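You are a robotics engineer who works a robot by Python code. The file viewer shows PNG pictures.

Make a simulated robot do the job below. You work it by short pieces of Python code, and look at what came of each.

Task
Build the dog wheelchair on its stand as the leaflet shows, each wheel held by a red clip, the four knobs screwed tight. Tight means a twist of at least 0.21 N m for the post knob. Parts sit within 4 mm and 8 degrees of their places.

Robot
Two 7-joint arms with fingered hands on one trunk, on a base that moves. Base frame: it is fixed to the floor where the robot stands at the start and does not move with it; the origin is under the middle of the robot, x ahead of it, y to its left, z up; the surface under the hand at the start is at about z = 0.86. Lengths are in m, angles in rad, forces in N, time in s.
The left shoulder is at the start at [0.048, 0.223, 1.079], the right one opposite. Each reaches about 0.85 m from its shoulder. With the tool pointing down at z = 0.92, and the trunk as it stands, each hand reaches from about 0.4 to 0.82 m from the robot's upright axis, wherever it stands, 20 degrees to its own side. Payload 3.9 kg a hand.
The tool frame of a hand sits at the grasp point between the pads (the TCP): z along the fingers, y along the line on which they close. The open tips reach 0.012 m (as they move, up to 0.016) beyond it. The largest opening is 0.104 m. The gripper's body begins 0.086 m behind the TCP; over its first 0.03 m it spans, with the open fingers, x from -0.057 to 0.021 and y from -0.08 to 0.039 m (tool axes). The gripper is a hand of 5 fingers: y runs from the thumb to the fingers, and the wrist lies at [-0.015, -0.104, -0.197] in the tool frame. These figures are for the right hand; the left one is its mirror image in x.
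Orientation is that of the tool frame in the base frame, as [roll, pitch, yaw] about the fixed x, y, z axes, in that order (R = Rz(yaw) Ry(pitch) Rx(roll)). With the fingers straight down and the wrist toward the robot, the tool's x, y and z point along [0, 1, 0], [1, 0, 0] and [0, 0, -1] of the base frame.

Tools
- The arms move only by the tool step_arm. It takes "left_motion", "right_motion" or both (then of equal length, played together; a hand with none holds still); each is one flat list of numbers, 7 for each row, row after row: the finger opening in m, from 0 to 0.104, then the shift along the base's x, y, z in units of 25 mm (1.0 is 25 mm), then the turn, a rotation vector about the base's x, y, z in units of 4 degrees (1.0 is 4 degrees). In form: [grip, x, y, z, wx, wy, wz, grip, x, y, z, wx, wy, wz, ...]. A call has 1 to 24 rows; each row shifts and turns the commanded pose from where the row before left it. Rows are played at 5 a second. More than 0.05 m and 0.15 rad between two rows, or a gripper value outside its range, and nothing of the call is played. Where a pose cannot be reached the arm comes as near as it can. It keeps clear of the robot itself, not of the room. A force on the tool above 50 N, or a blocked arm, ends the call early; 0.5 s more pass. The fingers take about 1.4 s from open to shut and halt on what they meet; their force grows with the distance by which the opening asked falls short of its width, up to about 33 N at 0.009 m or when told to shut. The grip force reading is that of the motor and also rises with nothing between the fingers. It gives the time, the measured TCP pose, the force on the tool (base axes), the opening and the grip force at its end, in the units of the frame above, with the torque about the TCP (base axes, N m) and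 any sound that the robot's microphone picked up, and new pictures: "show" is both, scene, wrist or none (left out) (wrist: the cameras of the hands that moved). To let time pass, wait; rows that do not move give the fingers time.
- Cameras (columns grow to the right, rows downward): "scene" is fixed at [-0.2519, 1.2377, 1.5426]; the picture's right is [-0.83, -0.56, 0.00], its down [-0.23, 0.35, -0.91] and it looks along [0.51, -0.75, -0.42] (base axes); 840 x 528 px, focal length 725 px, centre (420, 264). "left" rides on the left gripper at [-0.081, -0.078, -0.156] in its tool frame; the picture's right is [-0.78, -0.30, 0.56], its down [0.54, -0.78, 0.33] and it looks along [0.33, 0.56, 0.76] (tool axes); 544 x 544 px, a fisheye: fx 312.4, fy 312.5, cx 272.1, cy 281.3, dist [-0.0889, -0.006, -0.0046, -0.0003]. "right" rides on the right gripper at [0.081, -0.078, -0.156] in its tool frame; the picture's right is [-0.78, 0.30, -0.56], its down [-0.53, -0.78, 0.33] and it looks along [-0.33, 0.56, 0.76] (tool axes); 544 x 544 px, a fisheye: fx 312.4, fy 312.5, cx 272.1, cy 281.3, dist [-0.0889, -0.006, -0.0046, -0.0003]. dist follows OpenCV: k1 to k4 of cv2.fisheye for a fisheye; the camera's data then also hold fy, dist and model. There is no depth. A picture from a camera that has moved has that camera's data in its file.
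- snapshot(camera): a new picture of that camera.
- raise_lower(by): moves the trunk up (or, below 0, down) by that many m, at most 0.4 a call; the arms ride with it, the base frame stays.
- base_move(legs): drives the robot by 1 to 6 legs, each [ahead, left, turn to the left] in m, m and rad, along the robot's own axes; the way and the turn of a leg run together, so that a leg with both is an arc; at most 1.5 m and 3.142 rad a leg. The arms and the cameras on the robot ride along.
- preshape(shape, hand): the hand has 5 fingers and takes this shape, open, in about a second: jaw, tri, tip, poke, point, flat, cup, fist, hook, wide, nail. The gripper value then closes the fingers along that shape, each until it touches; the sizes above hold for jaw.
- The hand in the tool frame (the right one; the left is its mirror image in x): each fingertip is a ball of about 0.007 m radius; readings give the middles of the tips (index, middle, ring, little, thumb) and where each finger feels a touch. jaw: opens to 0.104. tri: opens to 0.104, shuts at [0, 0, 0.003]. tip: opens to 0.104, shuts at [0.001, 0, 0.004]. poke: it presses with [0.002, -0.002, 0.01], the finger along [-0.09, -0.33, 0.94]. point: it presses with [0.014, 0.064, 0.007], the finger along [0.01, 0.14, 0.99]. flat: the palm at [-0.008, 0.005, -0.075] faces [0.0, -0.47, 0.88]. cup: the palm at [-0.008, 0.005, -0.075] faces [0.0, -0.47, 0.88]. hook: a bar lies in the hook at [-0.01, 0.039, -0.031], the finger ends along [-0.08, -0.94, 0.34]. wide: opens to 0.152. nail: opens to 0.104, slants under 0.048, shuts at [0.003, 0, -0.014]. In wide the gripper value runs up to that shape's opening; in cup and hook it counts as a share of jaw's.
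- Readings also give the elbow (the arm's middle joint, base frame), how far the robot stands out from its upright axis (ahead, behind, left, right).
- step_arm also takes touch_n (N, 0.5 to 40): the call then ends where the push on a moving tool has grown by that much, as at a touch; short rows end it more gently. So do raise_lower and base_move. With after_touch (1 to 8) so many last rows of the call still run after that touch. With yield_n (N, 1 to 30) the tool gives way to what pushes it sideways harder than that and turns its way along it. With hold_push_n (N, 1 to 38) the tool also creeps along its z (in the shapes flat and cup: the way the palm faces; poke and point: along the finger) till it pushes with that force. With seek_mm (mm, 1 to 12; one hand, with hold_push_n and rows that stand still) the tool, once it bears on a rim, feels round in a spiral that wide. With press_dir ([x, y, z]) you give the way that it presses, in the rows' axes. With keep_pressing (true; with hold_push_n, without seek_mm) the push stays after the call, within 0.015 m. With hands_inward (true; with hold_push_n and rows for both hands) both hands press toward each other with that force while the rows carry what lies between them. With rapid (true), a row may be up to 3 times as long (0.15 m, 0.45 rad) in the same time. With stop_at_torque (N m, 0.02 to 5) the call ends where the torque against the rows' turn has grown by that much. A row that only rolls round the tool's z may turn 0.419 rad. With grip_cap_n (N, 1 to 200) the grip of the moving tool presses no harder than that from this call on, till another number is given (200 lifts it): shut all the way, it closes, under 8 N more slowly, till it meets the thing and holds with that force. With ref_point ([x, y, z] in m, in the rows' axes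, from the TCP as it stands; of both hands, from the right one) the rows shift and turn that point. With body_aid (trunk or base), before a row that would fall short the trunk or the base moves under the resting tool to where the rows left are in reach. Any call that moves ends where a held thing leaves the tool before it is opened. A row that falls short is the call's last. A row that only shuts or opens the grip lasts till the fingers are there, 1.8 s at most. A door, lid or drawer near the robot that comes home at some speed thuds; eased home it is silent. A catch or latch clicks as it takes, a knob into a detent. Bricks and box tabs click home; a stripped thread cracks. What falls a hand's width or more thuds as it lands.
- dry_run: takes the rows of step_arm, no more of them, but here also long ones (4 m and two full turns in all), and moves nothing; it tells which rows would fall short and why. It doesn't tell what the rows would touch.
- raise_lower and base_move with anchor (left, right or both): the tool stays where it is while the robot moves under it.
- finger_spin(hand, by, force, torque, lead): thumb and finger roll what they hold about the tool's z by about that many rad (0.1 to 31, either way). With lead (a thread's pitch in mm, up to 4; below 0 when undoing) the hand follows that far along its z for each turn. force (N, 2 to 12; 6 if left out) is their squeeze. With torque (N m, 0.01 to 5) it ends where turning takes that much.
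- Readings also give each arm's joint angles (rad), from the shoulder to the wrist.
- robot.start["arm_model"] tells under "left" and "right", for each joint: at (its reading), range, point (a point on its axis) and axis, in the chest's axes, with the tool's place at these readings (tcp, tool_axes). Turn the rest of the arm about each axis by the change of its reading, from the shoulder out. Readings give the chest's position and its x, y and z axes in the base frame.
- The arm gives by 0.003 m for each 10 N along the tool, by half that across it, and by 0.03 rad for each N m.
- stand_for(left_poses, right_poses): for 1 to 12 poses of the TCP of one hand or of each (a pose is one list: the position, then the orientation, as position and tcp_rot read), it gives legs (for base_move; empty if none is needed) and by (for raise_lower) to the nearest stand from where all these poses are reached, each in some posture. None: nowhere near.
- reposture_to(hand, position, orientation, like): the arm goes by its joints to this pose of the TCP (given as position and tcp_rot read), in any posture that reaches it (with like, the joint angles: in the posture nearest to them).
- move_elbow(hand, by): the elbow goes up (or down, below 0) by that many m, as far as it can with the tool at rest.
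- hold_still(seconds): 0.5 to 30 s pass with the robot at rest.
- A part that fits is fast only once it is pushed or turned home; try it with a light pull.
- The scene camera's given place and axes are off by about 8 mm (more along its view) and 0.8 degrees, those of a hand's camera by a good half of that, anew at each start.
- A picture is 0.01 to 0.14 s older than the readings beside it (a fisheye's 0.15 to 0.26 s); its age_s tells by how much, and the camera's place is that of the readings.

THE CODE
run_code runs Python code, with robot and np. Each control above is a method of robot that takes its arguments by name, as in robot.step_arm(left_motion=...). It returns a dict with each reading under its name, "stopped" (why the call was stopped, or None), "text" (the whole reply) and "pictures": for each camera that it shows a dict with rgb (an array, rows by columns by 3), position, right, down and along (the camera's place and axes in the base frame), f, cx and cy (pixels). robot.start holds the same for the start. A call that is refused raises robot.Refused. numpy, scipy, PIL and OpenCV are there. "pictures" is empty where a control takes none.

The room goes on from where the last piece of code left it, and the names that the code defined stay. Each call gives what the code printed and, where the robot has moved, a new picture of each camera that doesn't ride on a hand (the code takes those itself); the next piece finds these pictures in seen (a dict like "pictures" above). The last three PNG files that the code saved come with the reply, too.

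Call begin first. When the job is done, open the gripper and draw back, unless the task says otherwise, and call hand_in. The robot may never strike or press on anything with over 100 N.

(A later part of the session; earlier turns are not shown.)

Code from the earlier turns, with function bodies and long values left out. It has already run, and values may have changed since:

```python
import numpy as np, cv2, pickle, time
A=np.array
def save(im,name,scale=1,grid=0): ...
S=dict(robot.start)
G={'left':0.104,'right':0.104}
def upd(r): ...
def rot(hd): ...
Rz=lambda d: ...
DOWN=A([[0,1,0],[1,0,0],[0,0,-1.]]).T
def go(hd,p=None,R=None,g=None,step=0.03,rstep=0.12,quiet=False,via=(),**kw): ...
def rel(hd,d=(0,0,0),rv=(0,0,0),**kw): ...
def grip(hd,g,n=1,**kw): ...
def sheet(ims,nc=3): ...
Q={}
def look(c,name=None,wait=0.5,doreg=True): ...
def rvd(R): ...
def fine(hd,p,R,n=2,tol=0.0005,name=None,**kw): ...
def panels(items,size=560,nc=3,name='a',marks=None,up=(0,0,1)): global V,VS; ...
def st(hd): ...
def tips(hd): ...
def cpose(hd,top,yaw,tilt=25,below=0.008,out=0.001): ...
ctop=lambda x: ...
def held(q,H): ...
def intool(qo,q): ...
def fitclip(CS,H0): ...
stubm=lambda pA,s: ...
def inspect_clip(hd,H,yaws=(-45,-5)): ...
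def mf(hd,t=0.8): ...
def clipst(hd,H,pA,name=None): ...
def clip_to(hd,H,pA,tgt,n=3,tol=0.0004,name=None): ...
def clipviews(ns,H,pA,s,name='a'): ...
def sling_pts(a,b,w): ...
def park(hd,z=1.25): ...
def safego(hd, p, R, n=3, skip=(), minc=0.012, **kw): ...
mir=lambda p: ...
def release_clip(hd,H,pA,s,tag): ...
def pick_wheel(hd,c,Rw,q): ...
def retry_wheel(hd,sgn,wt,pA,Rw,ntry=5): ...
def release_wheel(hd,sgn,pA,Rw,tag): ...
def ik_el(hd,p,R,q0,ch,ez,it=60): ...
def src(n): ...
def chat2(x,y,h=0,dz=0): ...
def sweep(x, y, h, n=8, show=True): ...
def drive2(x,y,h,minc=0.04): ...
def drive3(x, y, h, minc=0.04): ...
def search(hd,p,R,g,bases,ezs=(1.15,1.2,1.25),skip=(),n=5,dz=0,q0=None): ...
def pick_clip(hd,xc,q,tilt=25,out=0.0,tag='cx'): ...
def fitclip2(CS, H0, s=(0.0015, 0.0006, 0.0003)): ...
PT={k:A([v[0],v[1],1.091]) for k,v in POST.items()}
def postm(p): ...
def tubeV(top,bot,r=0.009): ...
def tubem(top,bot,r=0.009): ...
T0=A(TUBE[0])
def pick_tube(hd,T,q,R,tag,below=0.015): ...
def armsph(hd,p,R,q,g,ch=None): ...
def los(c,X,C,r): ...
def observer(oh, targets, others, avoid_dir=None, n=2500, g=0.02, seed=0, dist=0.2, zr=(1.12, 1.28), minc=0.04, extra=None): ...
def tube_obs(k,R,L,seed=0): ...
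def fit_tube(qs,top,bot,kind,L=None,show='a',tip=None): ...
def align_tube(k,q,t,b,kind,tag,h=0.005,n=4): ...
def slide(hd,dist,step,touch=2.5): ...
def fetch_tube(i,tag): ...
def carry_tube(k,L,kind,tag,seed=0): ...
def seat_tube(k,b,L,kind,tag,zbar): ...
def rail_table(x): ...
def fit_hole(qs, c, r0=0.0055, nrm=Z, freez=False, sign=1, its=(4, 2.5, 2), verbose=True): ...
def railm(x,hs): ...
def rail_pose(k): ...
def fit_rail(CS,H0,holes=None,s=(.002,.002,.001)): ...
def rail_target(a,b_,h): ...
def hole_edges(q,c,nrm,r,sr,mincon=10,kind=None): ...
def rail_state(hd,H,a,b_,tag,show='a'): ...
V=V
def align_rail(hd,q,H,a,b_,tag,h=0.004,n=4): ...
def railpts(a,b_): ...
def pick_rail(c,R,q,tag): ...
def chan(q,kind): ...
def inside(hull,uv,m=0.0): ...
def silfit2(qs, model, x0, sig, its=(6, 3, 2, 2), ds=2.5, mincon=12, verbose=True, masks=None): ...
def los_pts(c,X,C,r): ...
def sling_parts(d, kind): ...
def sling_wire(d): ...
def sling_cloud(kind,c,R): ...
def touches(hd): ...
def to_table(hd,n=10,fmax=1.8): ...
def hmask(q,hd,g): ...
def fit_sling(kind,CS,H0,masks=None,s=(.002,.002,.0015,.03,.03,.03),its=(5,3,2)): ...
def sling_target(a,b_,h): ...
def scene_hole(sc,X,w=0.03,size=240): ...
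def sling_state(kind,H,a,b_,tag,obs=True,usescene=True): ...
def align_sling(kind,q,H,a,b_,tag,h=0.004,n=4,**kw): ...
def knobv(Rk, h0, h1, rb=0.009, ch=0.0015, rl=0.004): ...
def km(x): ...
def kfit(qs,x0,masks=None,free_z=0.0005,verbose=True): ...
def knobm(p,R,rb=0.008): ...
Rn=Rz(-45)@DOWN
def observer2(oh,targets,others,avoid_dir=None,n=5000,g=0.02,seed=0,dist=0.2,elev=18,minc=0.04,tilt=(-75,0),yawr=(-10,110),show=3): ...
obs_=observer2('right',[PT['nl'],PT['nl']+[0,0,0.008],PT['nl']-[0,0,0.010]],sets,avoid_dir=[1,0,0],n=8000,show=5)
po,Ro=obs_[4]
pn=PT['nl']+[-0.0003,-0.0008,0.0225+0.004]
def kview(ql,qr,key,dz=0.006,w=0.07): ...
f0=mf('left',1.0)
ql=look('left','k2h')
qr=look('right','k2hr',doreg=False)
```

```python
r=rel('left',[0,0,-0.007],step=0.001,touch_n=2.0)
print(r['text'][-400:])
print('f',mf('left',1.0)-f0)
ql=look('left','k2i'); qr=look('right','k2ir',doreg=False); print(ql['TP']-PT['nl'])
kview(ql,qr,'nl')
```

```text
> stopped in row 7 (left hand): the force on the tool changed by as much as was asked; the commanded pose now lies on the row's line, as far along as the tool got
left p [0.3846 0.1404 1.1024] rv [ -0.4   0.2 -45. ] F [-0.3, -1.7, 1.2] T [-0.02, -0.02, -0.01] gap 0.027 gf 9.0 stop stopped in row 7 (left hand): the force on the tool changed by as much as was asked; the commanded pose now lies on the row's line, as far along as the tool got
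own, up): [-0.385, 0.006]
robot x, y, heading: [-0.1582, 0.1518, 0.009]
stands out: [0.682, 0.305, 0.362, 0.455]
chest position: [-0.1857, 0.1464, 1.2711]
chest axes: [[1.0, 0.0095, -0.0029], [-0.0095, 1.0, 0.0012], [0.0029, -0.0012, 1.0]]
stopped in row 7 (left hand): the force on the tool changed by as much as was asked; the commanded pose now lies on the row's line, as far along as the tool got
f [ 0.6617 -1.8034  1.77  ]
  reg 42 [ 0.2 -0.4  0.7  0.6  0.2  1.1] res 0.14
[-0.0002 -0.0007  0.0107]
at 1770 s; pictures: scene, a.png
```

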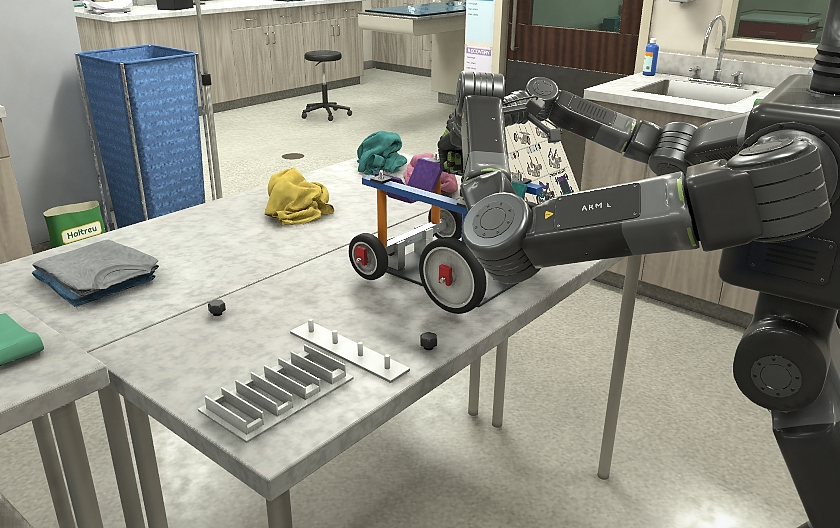

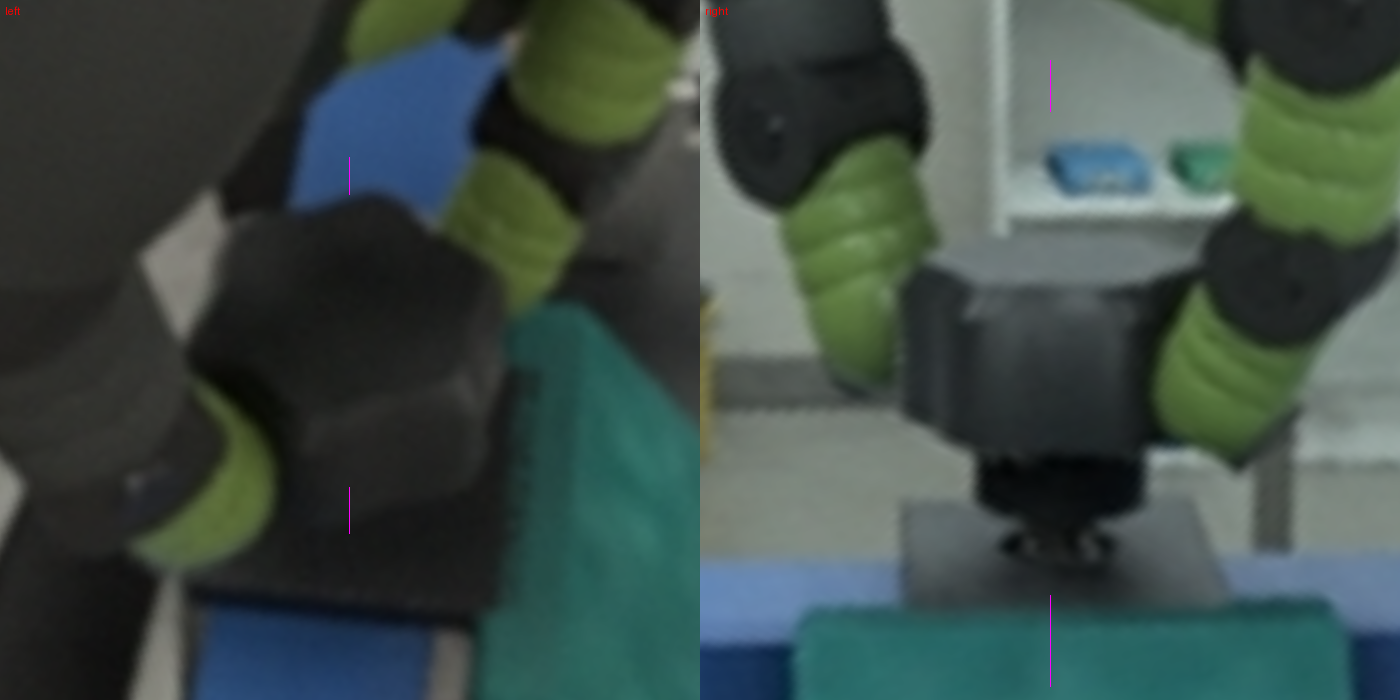

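```python
r=robot.finger_spin(hand='left',by=3.14,force=6,torque=0.12,lead=1.25); upd(r)
print(r['text'])
ql=look('left','k2j'); qr=look('right','k2jr',doreg=False); print(ql['TP']-PT['nl'])
kview(ql,qr,'nl')
```

```text
clock: 1782.7
left_position: [0.3836, 0.1428, 1.1031]
left_tcp_rot: [-3.14, 0.007, 0.787]
left_force: [0.6, 0.0, 0.8]
left_ft_torque: [0.04, -0.03, 0.01]
left_finger_gap: 0.0366
left_grasp_force: 0.0
left_shape: tip
left_fingertips: [[-0.0013, 0.0249, 0.0045], [0.0081, -0.0031, -0.0507], [0.0249, -0.0064, -0.0591], [0.0366, -0.0069, -0.0645], [0.0009, -0.0262, 0.0028]]
left_joint angles: [1.189, 0.243, -0.878, 1.478, 0.979, -1.44, 0.161]
left_elbow: [0.1503, 0.4397, 1.1644]
right_position: [0.4991, 0.0194, 1.1323]
right_tcp_rot: [2.469, 0.497, 2.767]
right_force: [0.0, 0.0, 0.8]
right_ft_torque: [-0.02, 0.02, 0.0]
right_finger_gap: 0.0208
right_grasp_force: 0.1
right_shape: tri
right_fingertips: [[0.0096, 0.0168, 0.0041], [-0.0087, 0.0173, 0.0037], [-0.0255, -0.0076, -0.0548], [-0.0364, -0.0094, -0.062], [-0.0009, -0.0179, 0.0026]]
right_joint angles: [1.033, 0.527, -0.625, 1.148, 1.873, -0.951, -1.494]
right_elbow: [0.112, -0.2259, 1.1394]
trunk travel left (down, up): [-0.385, 0.006]
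robot x, y, heading: [-0.1582, 0.1518, 0.009]
stands out: [0.682, 0.305, 0.363, 0.455]
chest position: [-0.1856, 0.1468, 1.2711]
chest axes: [[0.9999, 0.0096, -0.003], [-0.0096, 1.0, 0.0009], [0.003, -0.0008, 1.0]]
fingers rolled: 3.107
strokes: 6
  reg 44 [ 0.1 -0.4  0.2  0.7 -0.4 -0.1] res 0.13
[-0.0006  0.0006  0.0102]
at 1784 s; pictures: scene, a.png
```

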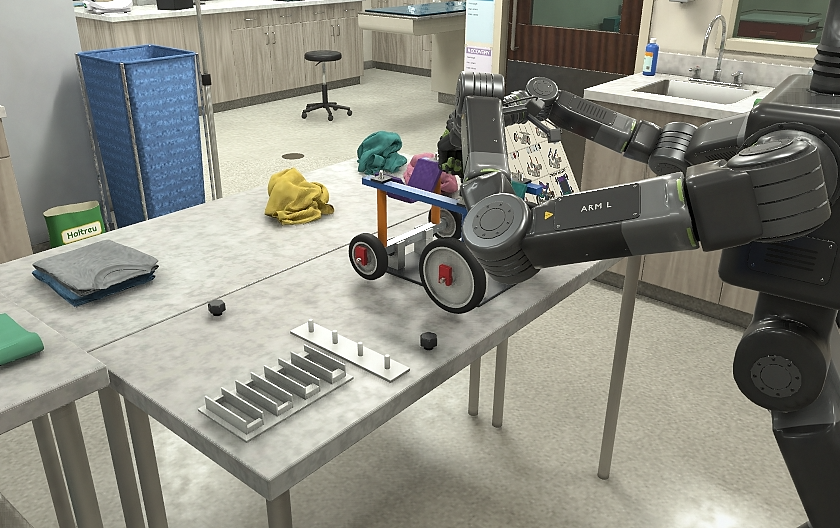

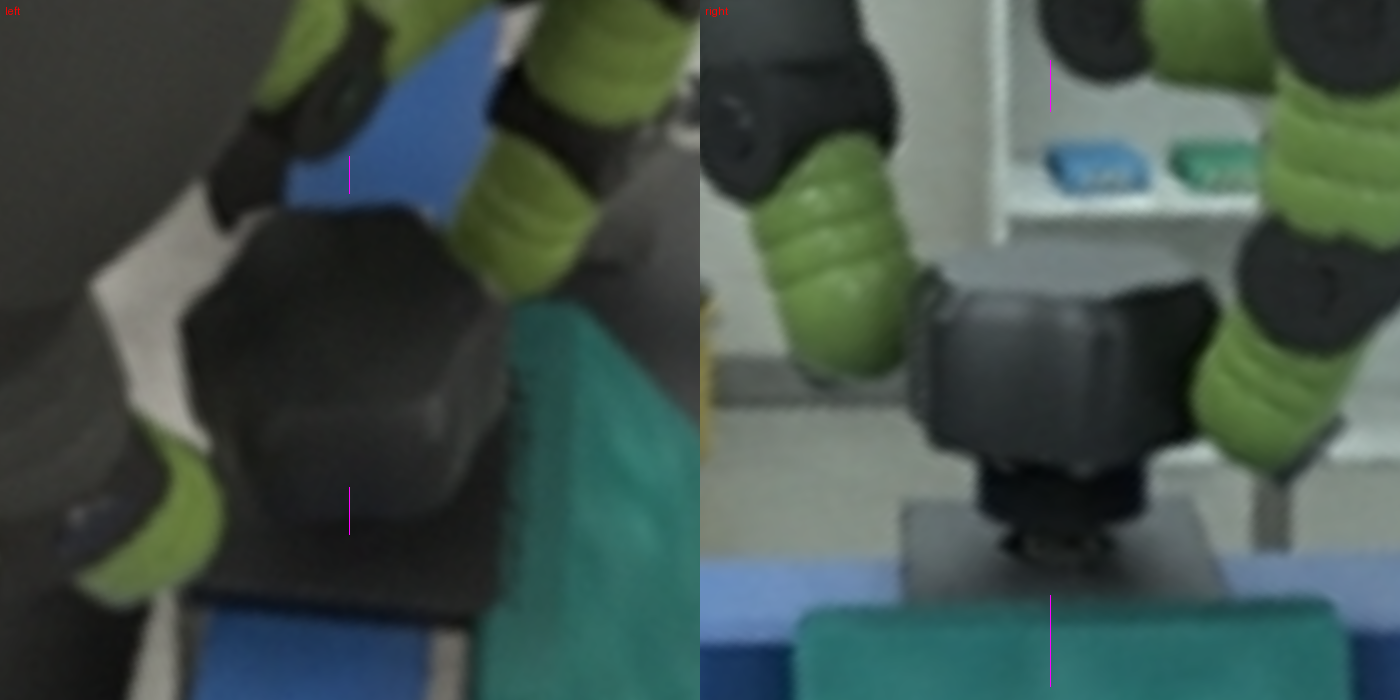

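```python
def spin(hd,by,force=6,torque=0.12,lead=1.25):
    r=robot.finger_spin(hand=hd,by=by,force=force,torque=torque,lead=lead); upd(r)
    t=r['text']; print(t[t.index('chest axes'):].split('\n',1)[1],'| stopped:',r['stopped']); st(hd); return r
r=spin('left',14)
ql=look('left','k2k'); qr=look('right','k2kr',doreg=False); print(ql['TP']-PT['nl'])
kview(ql,qr,'nl')
```

```text
fingers rolled: 13.963
strokes: 22 | stopped: None
left p [0.3843 0.1418 1.0993] rv [ -0.3   0.2 -44.9] F [-0.1, 0.3, -0.5] T [0.03, -0.03, -0.03] gap 0.0364 gf 0.1 stop None
  reg 48 [-0.2 -0.5  0.9 -0.   0.3 -0.3] res 0.11
[-0.0004  0.0008  0.0074]
at 1831 s; pictures: scene, a.png
```

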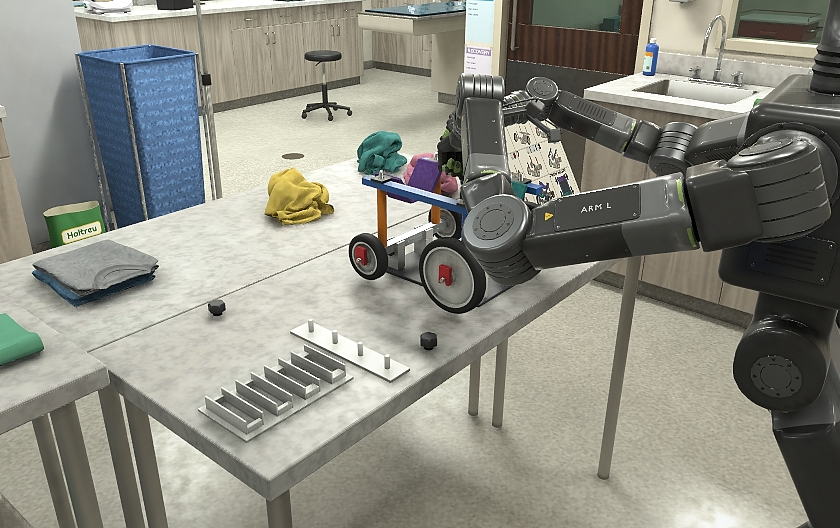

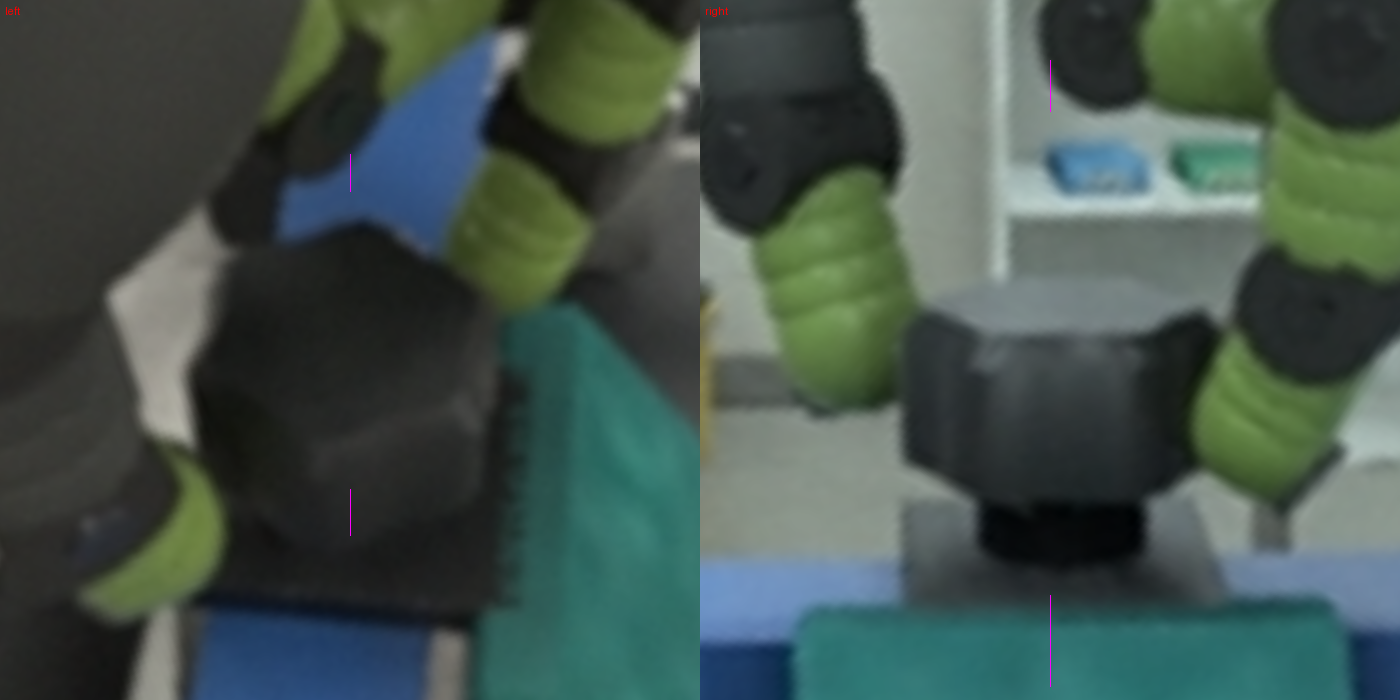

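```python
r=spin('left',8,force=8,torque=0.12,lead=1.5)
ql=look('left','k2l'); qr=look('right','k2lr',doreg=False); print(ql['TP']-PT['nl'])
kview(ql,qr,'nl')
```

```text
fingers rolled: 1.292
strokes: 2
stopped: the twist at the wrist rose to the torque asked for | stopped: the twist at the wrist rose to the torque asked for
left p [0.384  0.1413 1.0988] rv [ -0.3   0.2 -45. ] F [-0.2, -0.4, -0.3] T [-0.01, -0.03, -0.04] gap 0.0307 gf 0.0 stop the twist at the wrist rose to the torque asked for
  reg 47 [-0.4  0.   0.7  1.   0.3  0.9] res 0.09
[-0.0004  0.0002  0.0067]
at 1839 s; pictures: scene, a.png
```

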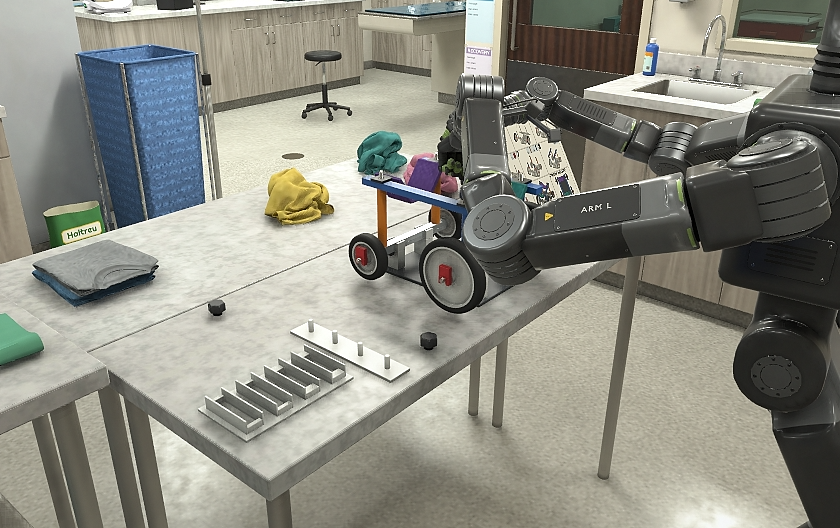

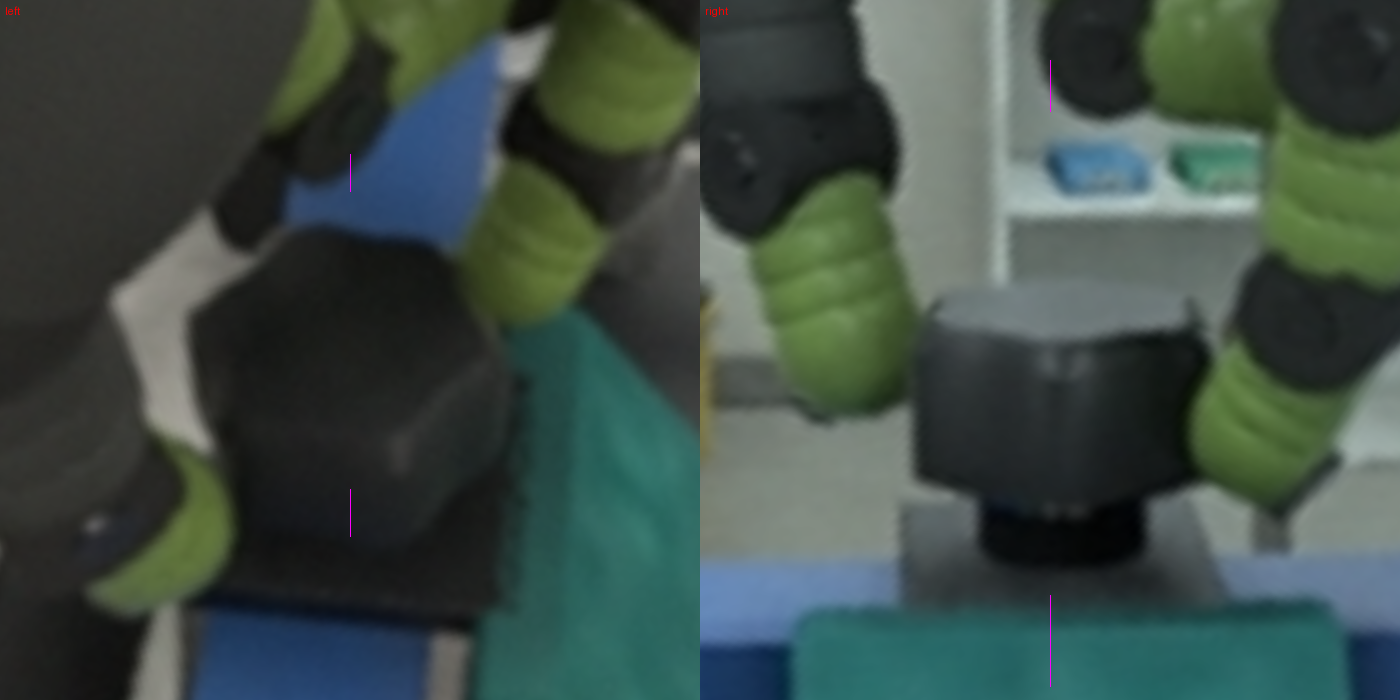

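```python
def mt(hd,n=6):
    T=[];F=[]
    for i in range(n):
        upd(robot.hold_still(seconds=0.5)); T.append(S[hd+'_ft_torque']); F.append(S[hd+'_mean force'])
    return np.mean(T,0),np.mean(F,0),np.std(A(T)[:,2])
grip('left',0.044,3)
pt=PT['nl']+[0.0003,-0.0003,0.0075]; Rt=Rz(-12)@DOWN
go('left',pt,Rt,step=0.004,rstep=4)
ql=fine('left',pt,Rt,n=2,name='k2m')
T0,F0,sd=mt('left',8); print('T0',T0.round(3),'F0',F0.round(2),sd)
print([k for k in S if 'torque' in k])
qr=look('right','k2mr',doreg=False); kview(ql,qr,'nl')
```

```text
left p [0.3841 0.1414 1.0988] rv [ -0.3   0.4 -44.9] F [0.8, 0.6, -0.5] T [0.01, -0.01, 0.02] gap 0.0427 gf 0.0 stop None
Traceback (most recent call last):
  File "code210", line 8, in <module>
    go('left',pt,Rt,step=0.004,rstep=4)
    ~~^^^^^^^^^^^^^^^^^^^^^^^^^^^^^^^^^
Refused: row 1 steps farther than a row can; nothing moved
at 1840 s; pictures: scene
```

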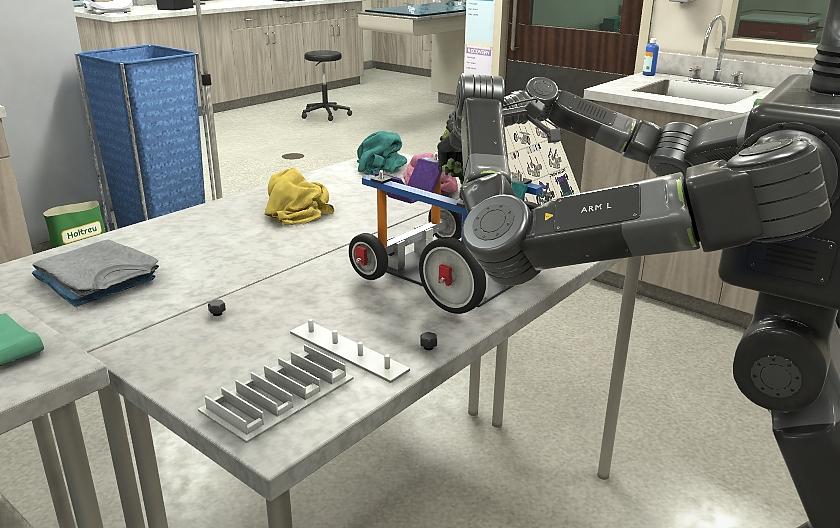

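```python
go('left',pt,Rt,step=0.004,rstep=0.06,touch_n=3)
ql=fine('left',pt,Rt,n=2,name='k2m')
T0,F0,sd=mt('left',8); print('T0',T0.round(3),'F0',F0.round(2),sd)
print([k for k in S if 'torque' in k])
qr=look('right','k2mr',doreg=False); kview(ql,qr,'nl')
```

```text
left p [0.3857 0.1399 1.0994] rv [  0.3   0.2 -12.2] F [0.9, -0.3, -0.1] T [-0.02, -0.02, -0.02] gap 0.0427 gf 0.1 stop None
  reg 30 [ 0.   0.2  0.4 -1.1 -0.3  1.6] res 0.11
  err mm [-0.8  0.1  0.5] deg [-0.29 -0.1   0.25]
  reg 35 [-0.   0.1  0.2  0.9 -1.1 -0.2] res 0.15
  err mm [-0.   0.5  0.6] deg [ 0.07  0.11 -0.24]
  reg 31 [-0.2 -0.4  0.  -0.5 -0.1 -0.7] res 0.15
  err mm [-0.1  0.6 -0.8] deg [-0.02  0.05  0.25]
T0 [-0.011 -0.009 -0.008] F0 [-0.   -0.08  0.04] 0.013919410907075054
['left_ft_torque', 'right_ft_torque']
at 1850 s; pictures: scene, a.png
```

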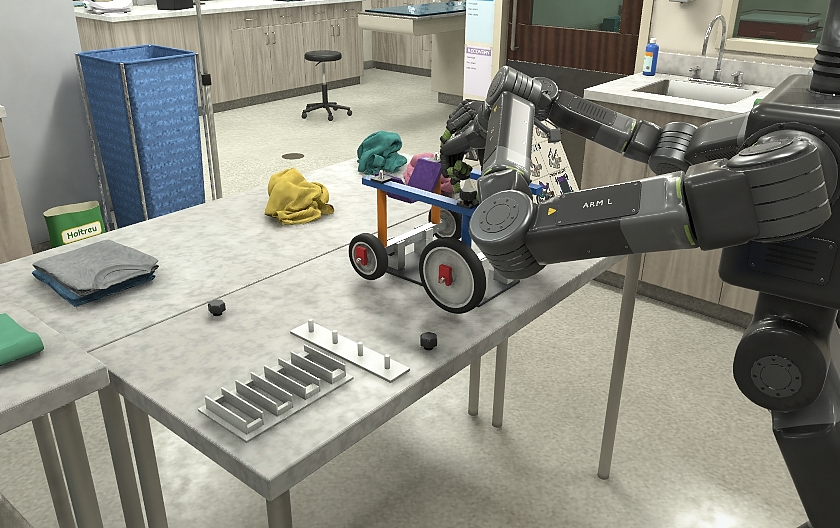

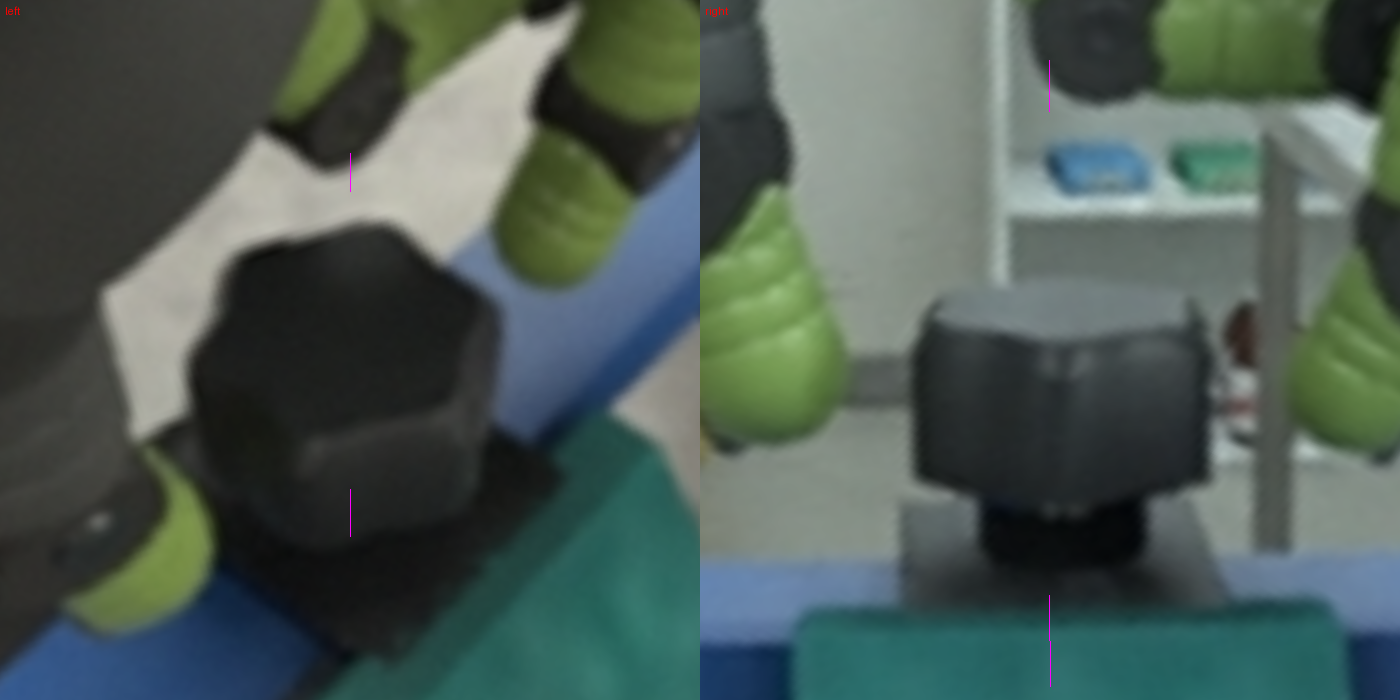

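```python
grip('left',0.0,8,grip_cap_n=20); tips('left')
T,F,sd=mt('left',3); print('T',T.round(3),'F',F.round(2))
def twist(hd,deg,n,lim=0.28,T0=0.0,fl=5):
    for i in range(n):
        r=rel(hd,[0,0,0],[0,0,-deg],quiet=True)
        T,F,sd=mt(hd,3); yw=rvd(rot(hd)@DOWN.T)[2]
        print('yaw %.1f Tz %.3f'%(yw,T[2]-T0),'Txy',T[:2].round(2),'F',F.round(1),'gap',S[hd+'_finger_gap'],'gf',S[hd+'_grasp_force'],r['stopped'] or '', r.get('sound',''))
        if T[2]-T0>=lim or np.abs(F).max()>fl or r['stopped']: break
twist('left',3,6,lim=0.26)
ql=look('left','k2n'); qr=look('right','k2nr',doreg=False); kview(ql,qr,'nl'); tips('left')
```

```text
left p [0.385  0.1399 1.1014] rv [  0.    0.  -12.2] F [0.0, 0.0, 0.5] T [-0.02, 0.01, 0.01] gap 0.0273 gf 9.0 stop None
   tips [[-0.0008, 0.0207, 0.0038], [0.009, -0.0034, -0.0574], [-0.0009, -0.0205, 0.003]] touch [[0.0001, 0.0148, 0.0037], [0.0006, -0.0158, 0.0032]]
T [-0.007  0.003  0.027] F [-0.93 -0.7   0.04]
yaw -14.9 Tz 0.093 Txy [-0.   -0.03] F [-0.7 -0.4 -0.2] gap 0.0259 gf 19.7  
yaw -18.0 Tz 0.040 Txy [-0.   -0.03] F [-0.6  2.1  0.1] gap 0.0257 gf 19.9  
yaw -21.0 Tz 0.053 Txy [-0.02 -0.03] F [0.7 2.2 0.3] gap 0.0257 gf 20.0  
yaw -23.8 Tz 0.017 Txy [-0.01 -0.02] F [0.2 0.8 0. ] gap 0.0245 gf 19.9  
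yaw -27.1 Tz 0.127 Txy [ 0.02 -0.02] F [-1.2  0.2  0.2] gap 0.0246 gf 20.0  
yaw -29.9 Tz 0.113 Txy [-0.03  0.  ] F [-1.5 -1.7  0.1] gap 0.0239 gf 20.3  
  reg 28 [-0.6  0.3  0.   0.1  0.5 -0.2] res 0.12
   tips [[-0.0027, 0.0196, 0.0039], [0.0089, -0.0022, -0.0592], [-0.0042, -0.0196, 0.0032]] touch [[-0.0021, 0.0146, 0.0043], [-0.0018, -0.0148, 0.0037]]
at 1867 s; pictures: scene, a.png
```

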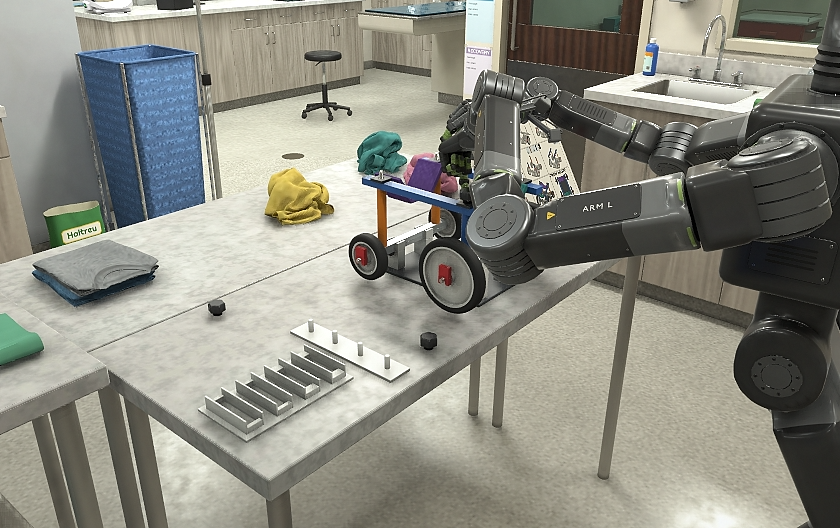

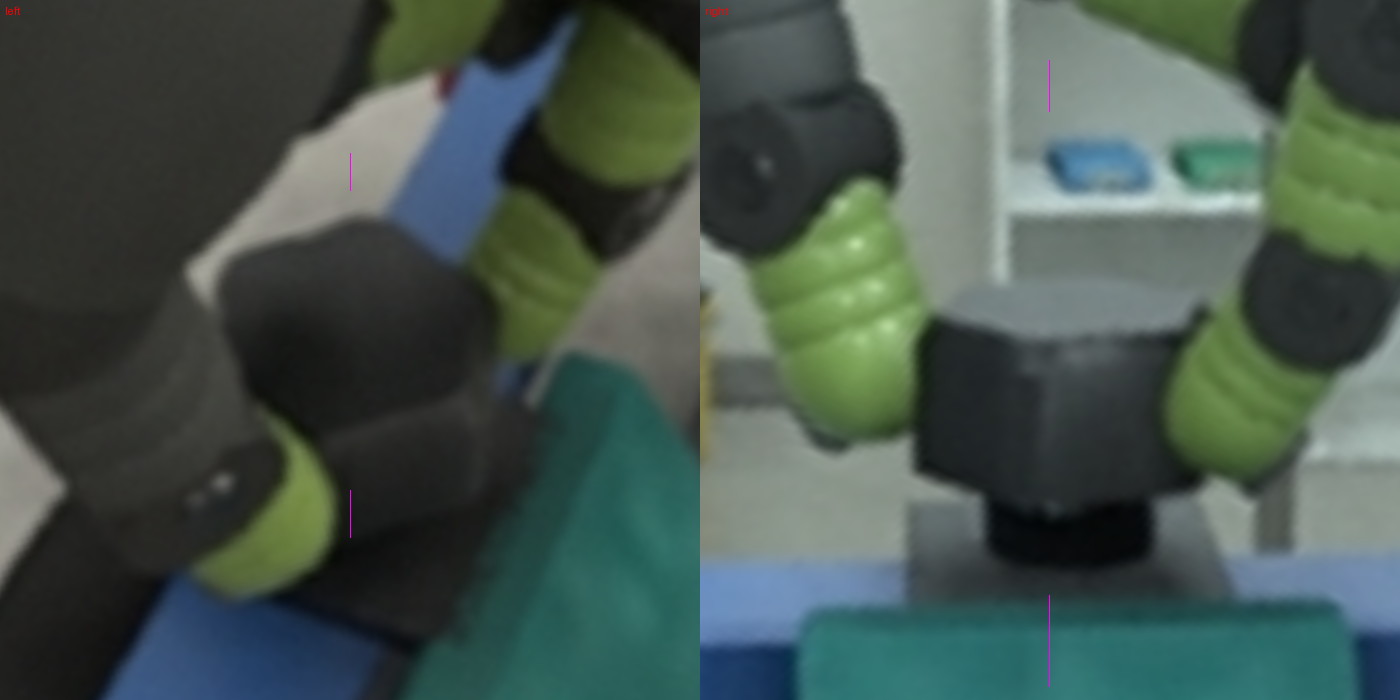

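```python
twist('left',3,8,lim=0.26)
ql=look('left','k2o'); qr=look('right','k2or',doreg=False); kview(ql,qr,'nl'); tips('left')
```

```text
yaw -32.8 Tz 0.143 Txy [-0.04  0.  ] F [-2.8 -3.2  0.1] gap 0.0237 gf 20.0  
yaw -36.0 Tz 0.160 Txy [-0.03  0.02] F [-3.9 -3.3 -0.1] gap 0.0237 gf 20.2  
yaw -38.8 Tz 0.180 Txy [-0.01  0.03] F [-6.3 -4.   0. ] gap 0.0242 gf 19.8  
  reg 33 [ 0.6 -0.1  0.4  0.7 -0.3 -1. ] res 0.13
   tips [[-0.0017, 0.0183, 0.0039], [0.0089, -0.0022, -0.0592], [-0.0007, -0.0199, 0.0036]] touch [[-0.0021, 0.0136, 0.004], [-0.0002, -0.0167, 0.0027]]
at 1875 s; pictures: scene, a.png
```

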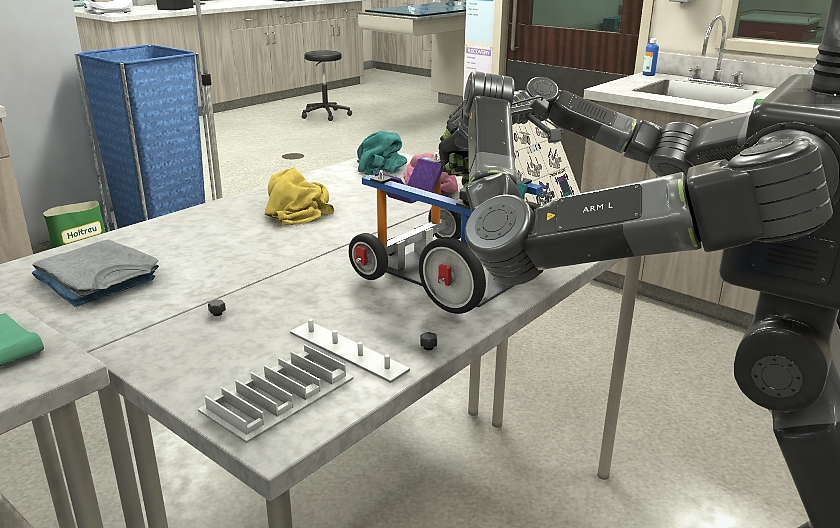

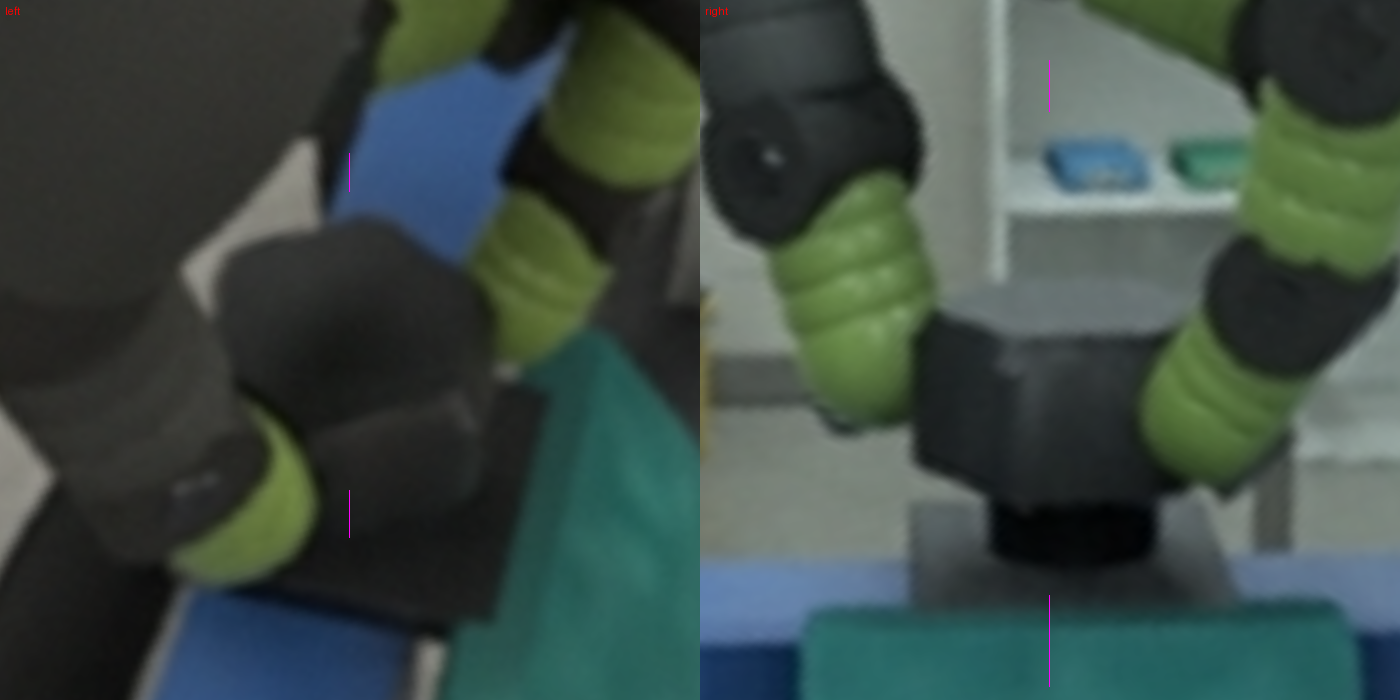

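```python
def twist(hd,deg,n,lim=0.28,T0=0.0,fl=9,k=0.00018):
    T,F,sd=mt(hd,1)
    for i in range(n):
        d=np.clip(F*k,-0.001,0.001); 
        dd=deg if np.hypot(F[0],F[1])<4 else 0
        r=rel(hd,d,[0,0,-dd],quiet=True)
        T,F,sd=mt(hd,4); yw=rvd(rot(hd)@DOWN.T)[2]
        print('yaw %.1f Tz %.3f'%(yw,T[2]-T0),'Txy',T[:2].round(2),'F',F.round(1),'gap',S[hd+'_finger_gap'],'gf',S[hd+'_grasp_force'],r['stopped'] or '', r.get('sound',''))
        if T[2]-T0>=lim or np.abs(F).max()>fl or r['stopped']: break
twist('left',3,8,lim=0.27)
ql=look('left','k2p'); qr=look('right','k2pr',doreg=False); kview(ql,qr,'nl'); tips('left')
```

```text
yaw -39.3 Tz 0.115 Txy [0.01 0.02] F [-4.4 -3.4  0.1] gap 0.0238 gf 20.4  
yaw -39.2 Tz 0.090 Txy [-0.02  0.01] F [-4.1 -3.3  0.2] gap 0.0237 gf 20.1  
yaw -39.6 Tz 0.038 Txy [-0.05  0.01] F [-6.5 -4.1  0.1] gap 0.0225 gf 19.9  
yaw -39.4 Tz -0.055 Txy [-0.01  0.  ] F [-4.9 -4.8 -0.1] gap 0.0105 gf 0.0  
  > stopped in row 1 (left hand): the held thing left the tool; the commanded pose is now the measured one
yaw -39.4 Tz -0.015 Txy [-0.  0.] F [-0.7 -3.2  0.4] gap 0.0056 gf 20.5 stopped in row 1 (left hand): the held thing left the tool; the commanded pose is now the measured one 
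  reg 35 [-0.3 -0.5  0.8 -1.   0.4 -0.9] res 0.13
   tips [[-0.0034, 0.0087, 0.0027], [0.0088, -0.0025, -0.0586], [-0.0077, 0.0035, -0.0009]] touch [[-0.0004, 0.0003, 0.0014]]
at 1889 s; pictures: scene, a.png
```

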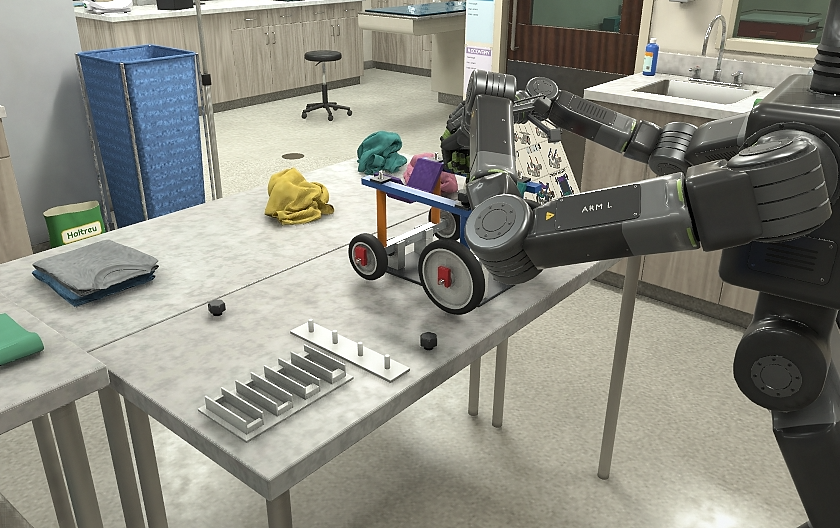

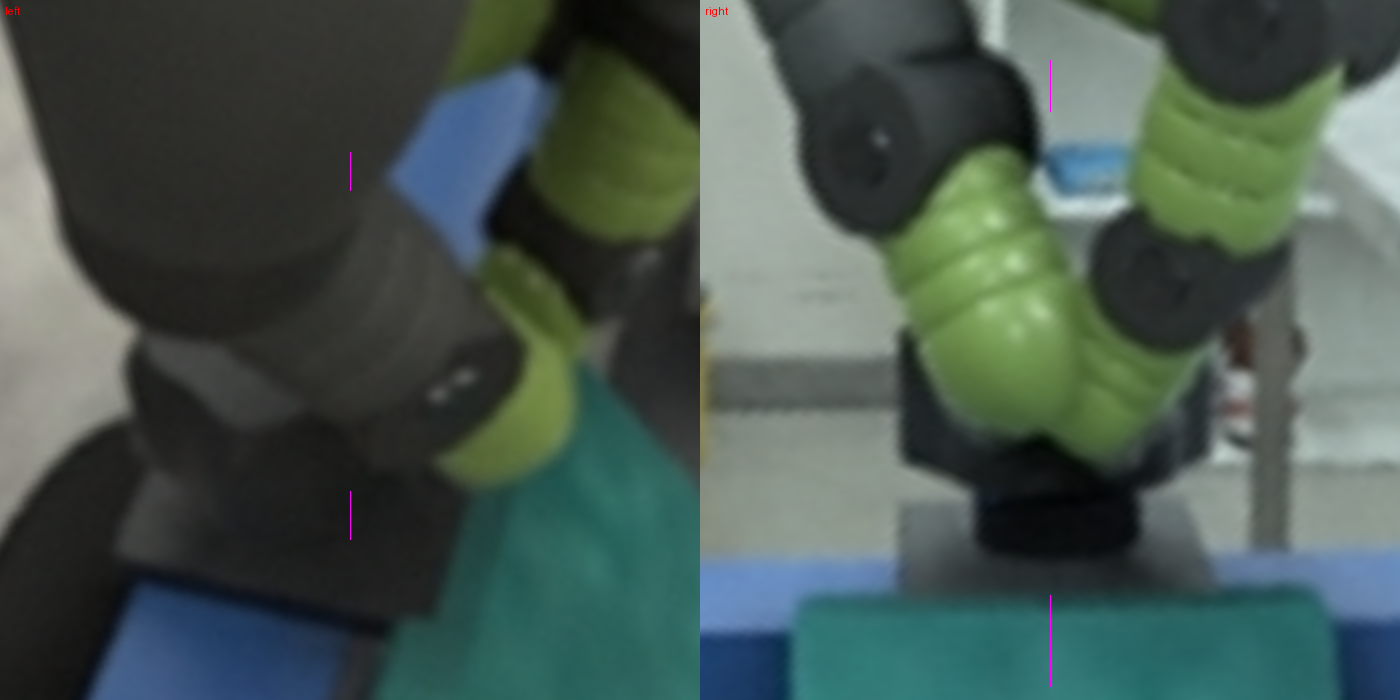

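```python
r=rel('left',[-0.003,-0.007,0],step=0.002)
print(mf('left'))
r=rel('left',[0,0,0.035],step=0.005,touch_n=4)
grip('left',0.044,6)
go('left',PT['nl']+[0,0,0.05],Rz(-45)@DOWN,step=0.01)
ql=look('left','k2q'); qr=look('right','k2qr',doreg=False)
sc=look('scene','sc_k')
panels([(ql,PT['nl'],0.1),(qr,PT['nl'],0.07),(Q['k2mr'],PT['nl'],0.07),(sc,[0.48,0.05,0.98],0.45)],size=600,nc=2,marks=knobm(PT['nl']-[0,0,0.0155],Rz(0))); save(sheet(V,2),'a')
```

```text
left p [0.3774 0.1267 1.1018] rv [ -0.1   0.1 -39.4] F [-0.3, -0.6, 0.9] T [0.01, 0.0, 0.0] gap 0.0059 gf 19.8 stop None
[-0.2955 -1.8785  0.74  ]
  > stopped in row 1 (left hand): the held thing left the tool; the commanded pose is now the measured one
left p [0.3781 0.1256 1.1038] rv [ -0.1   0.  -39.3] F [-0.8, -2.8, 0.7] T [0.0, -0.03, 0.0] gap 0.0001 gf 19.7 stop stopped in row 1 (left hand): the held thing left the tool; the commanded pose is now the measured one
left p [0.3781 0.1259 1.1024] rv [ -0.1   0.  -39.3] F [-0.5, -1.2, -0.5] T [-0.02, 0.02, -0.01] gap 0.0442 gf 0.0 stop None
left p [0.3843 0.1409 1.1435] rv [ -0.    0.1 -45.1] F [0.7, -0.6, 0.5] T [0.0, -0.02, 0.04] gap 0.0442 gf 0.1 stop None
  reg 81 [-0.3  0.3  1.8  0.3 -0.5 -0. ] res 0.12
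at 1897 s; pictures: scene, a.png
```

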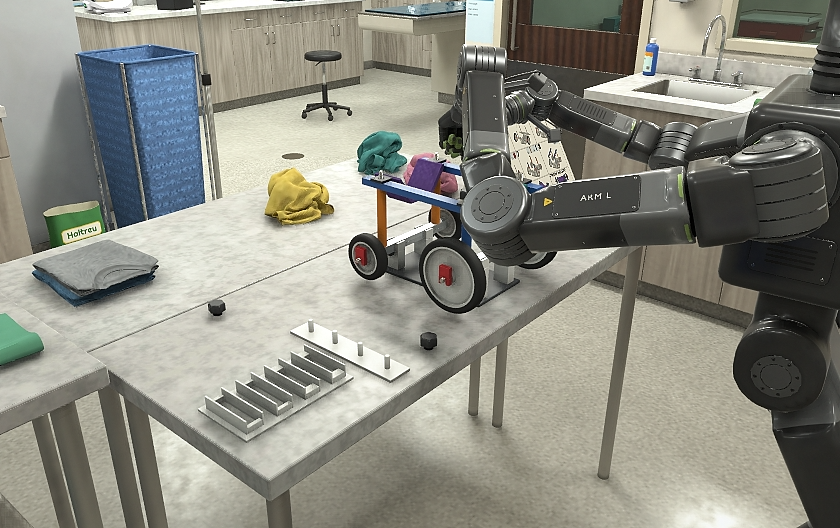

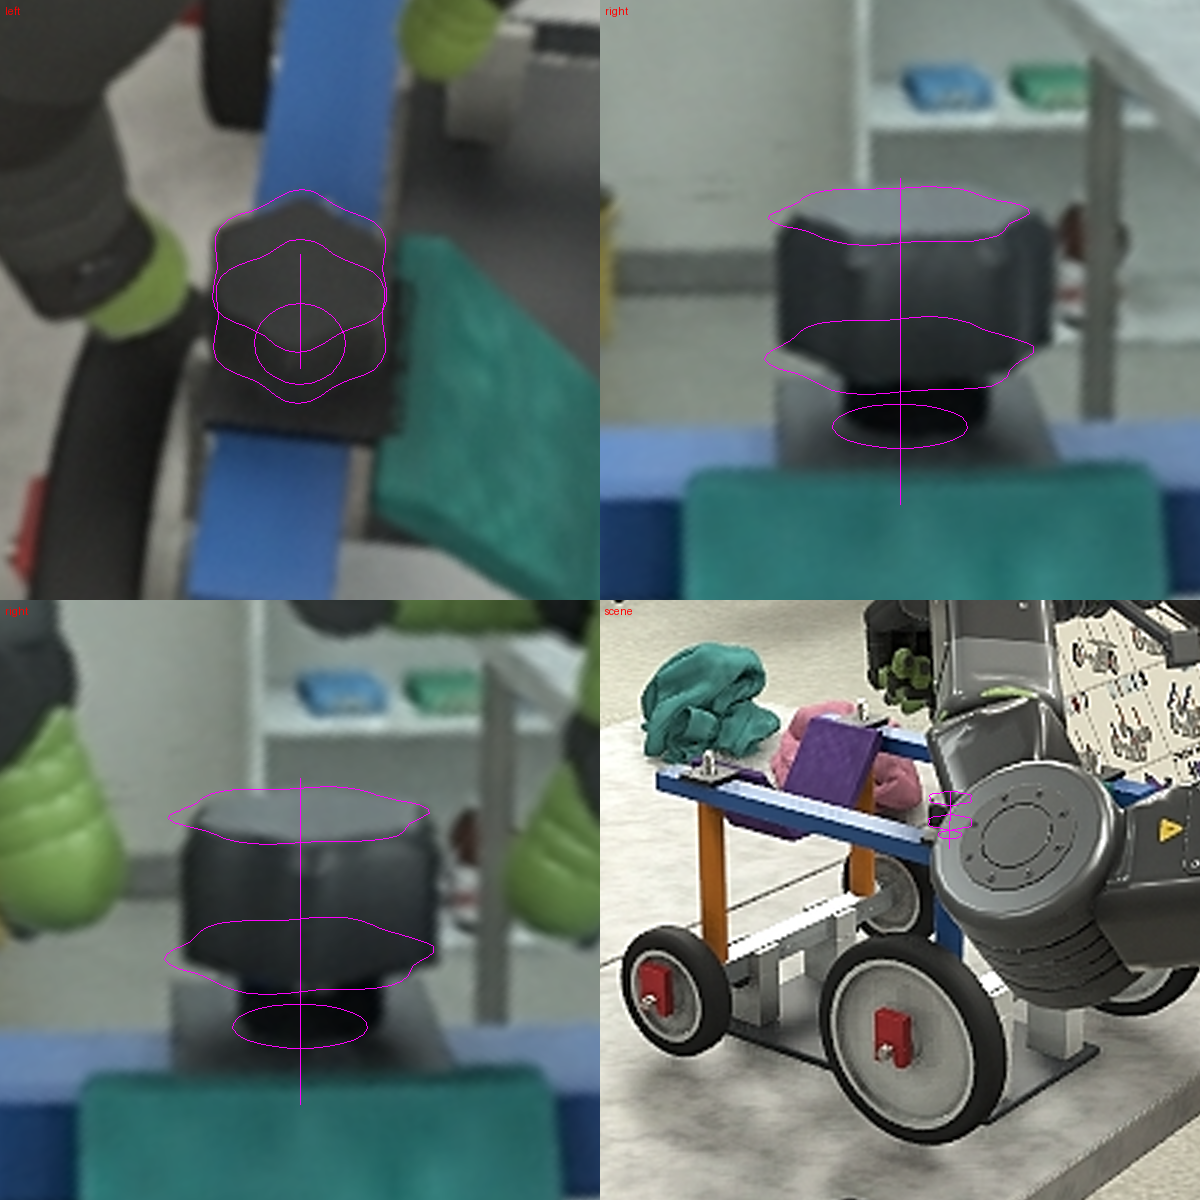

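```python
panels([(Q['k2e'],[0.48,0.07,1.0],0.4),(ql,[0.48,0.07,1.0],0.4),(Q['k2e'],[0.38,0.07,0.96],0.25),(ql,[0.38,0.07,0.96],0.25)],size=600,nc=2); save(sheet(V,2),'a')
r=robot.preshape(shape='tri',hand='left'); upd(r); G['left']=S['left_finger_gap']; st('left')
grip('left',0.046,6); print(S['left_fingertips'])
```

```text
left p [0.3843 0.141  1.1433] rv [ -0.    0.1 -45.1] F [0.0, -0.4, -0.3] T [-0.02, 0.01, -0.03] gap 0.0935 gf 0.1 stop None
left p [0.3842 0.141  1.1433] rv [ -0.    0.1 -45.1] F [0.4, 0.2, -0.1] T [0.02, 0.01, -0.01] gap 0.0461 gf 0.0 stop None
[[-0.0081, 0.0298, 0.0045], [0.0095, 0.03, 0.0044], [0.0249, -0.0065, -0.0558], [0.0357, -0.0083, -0.0612], [0.0003, -0.0319, 0.0032]]
at 1900 s; pictures: scene, a.png
```

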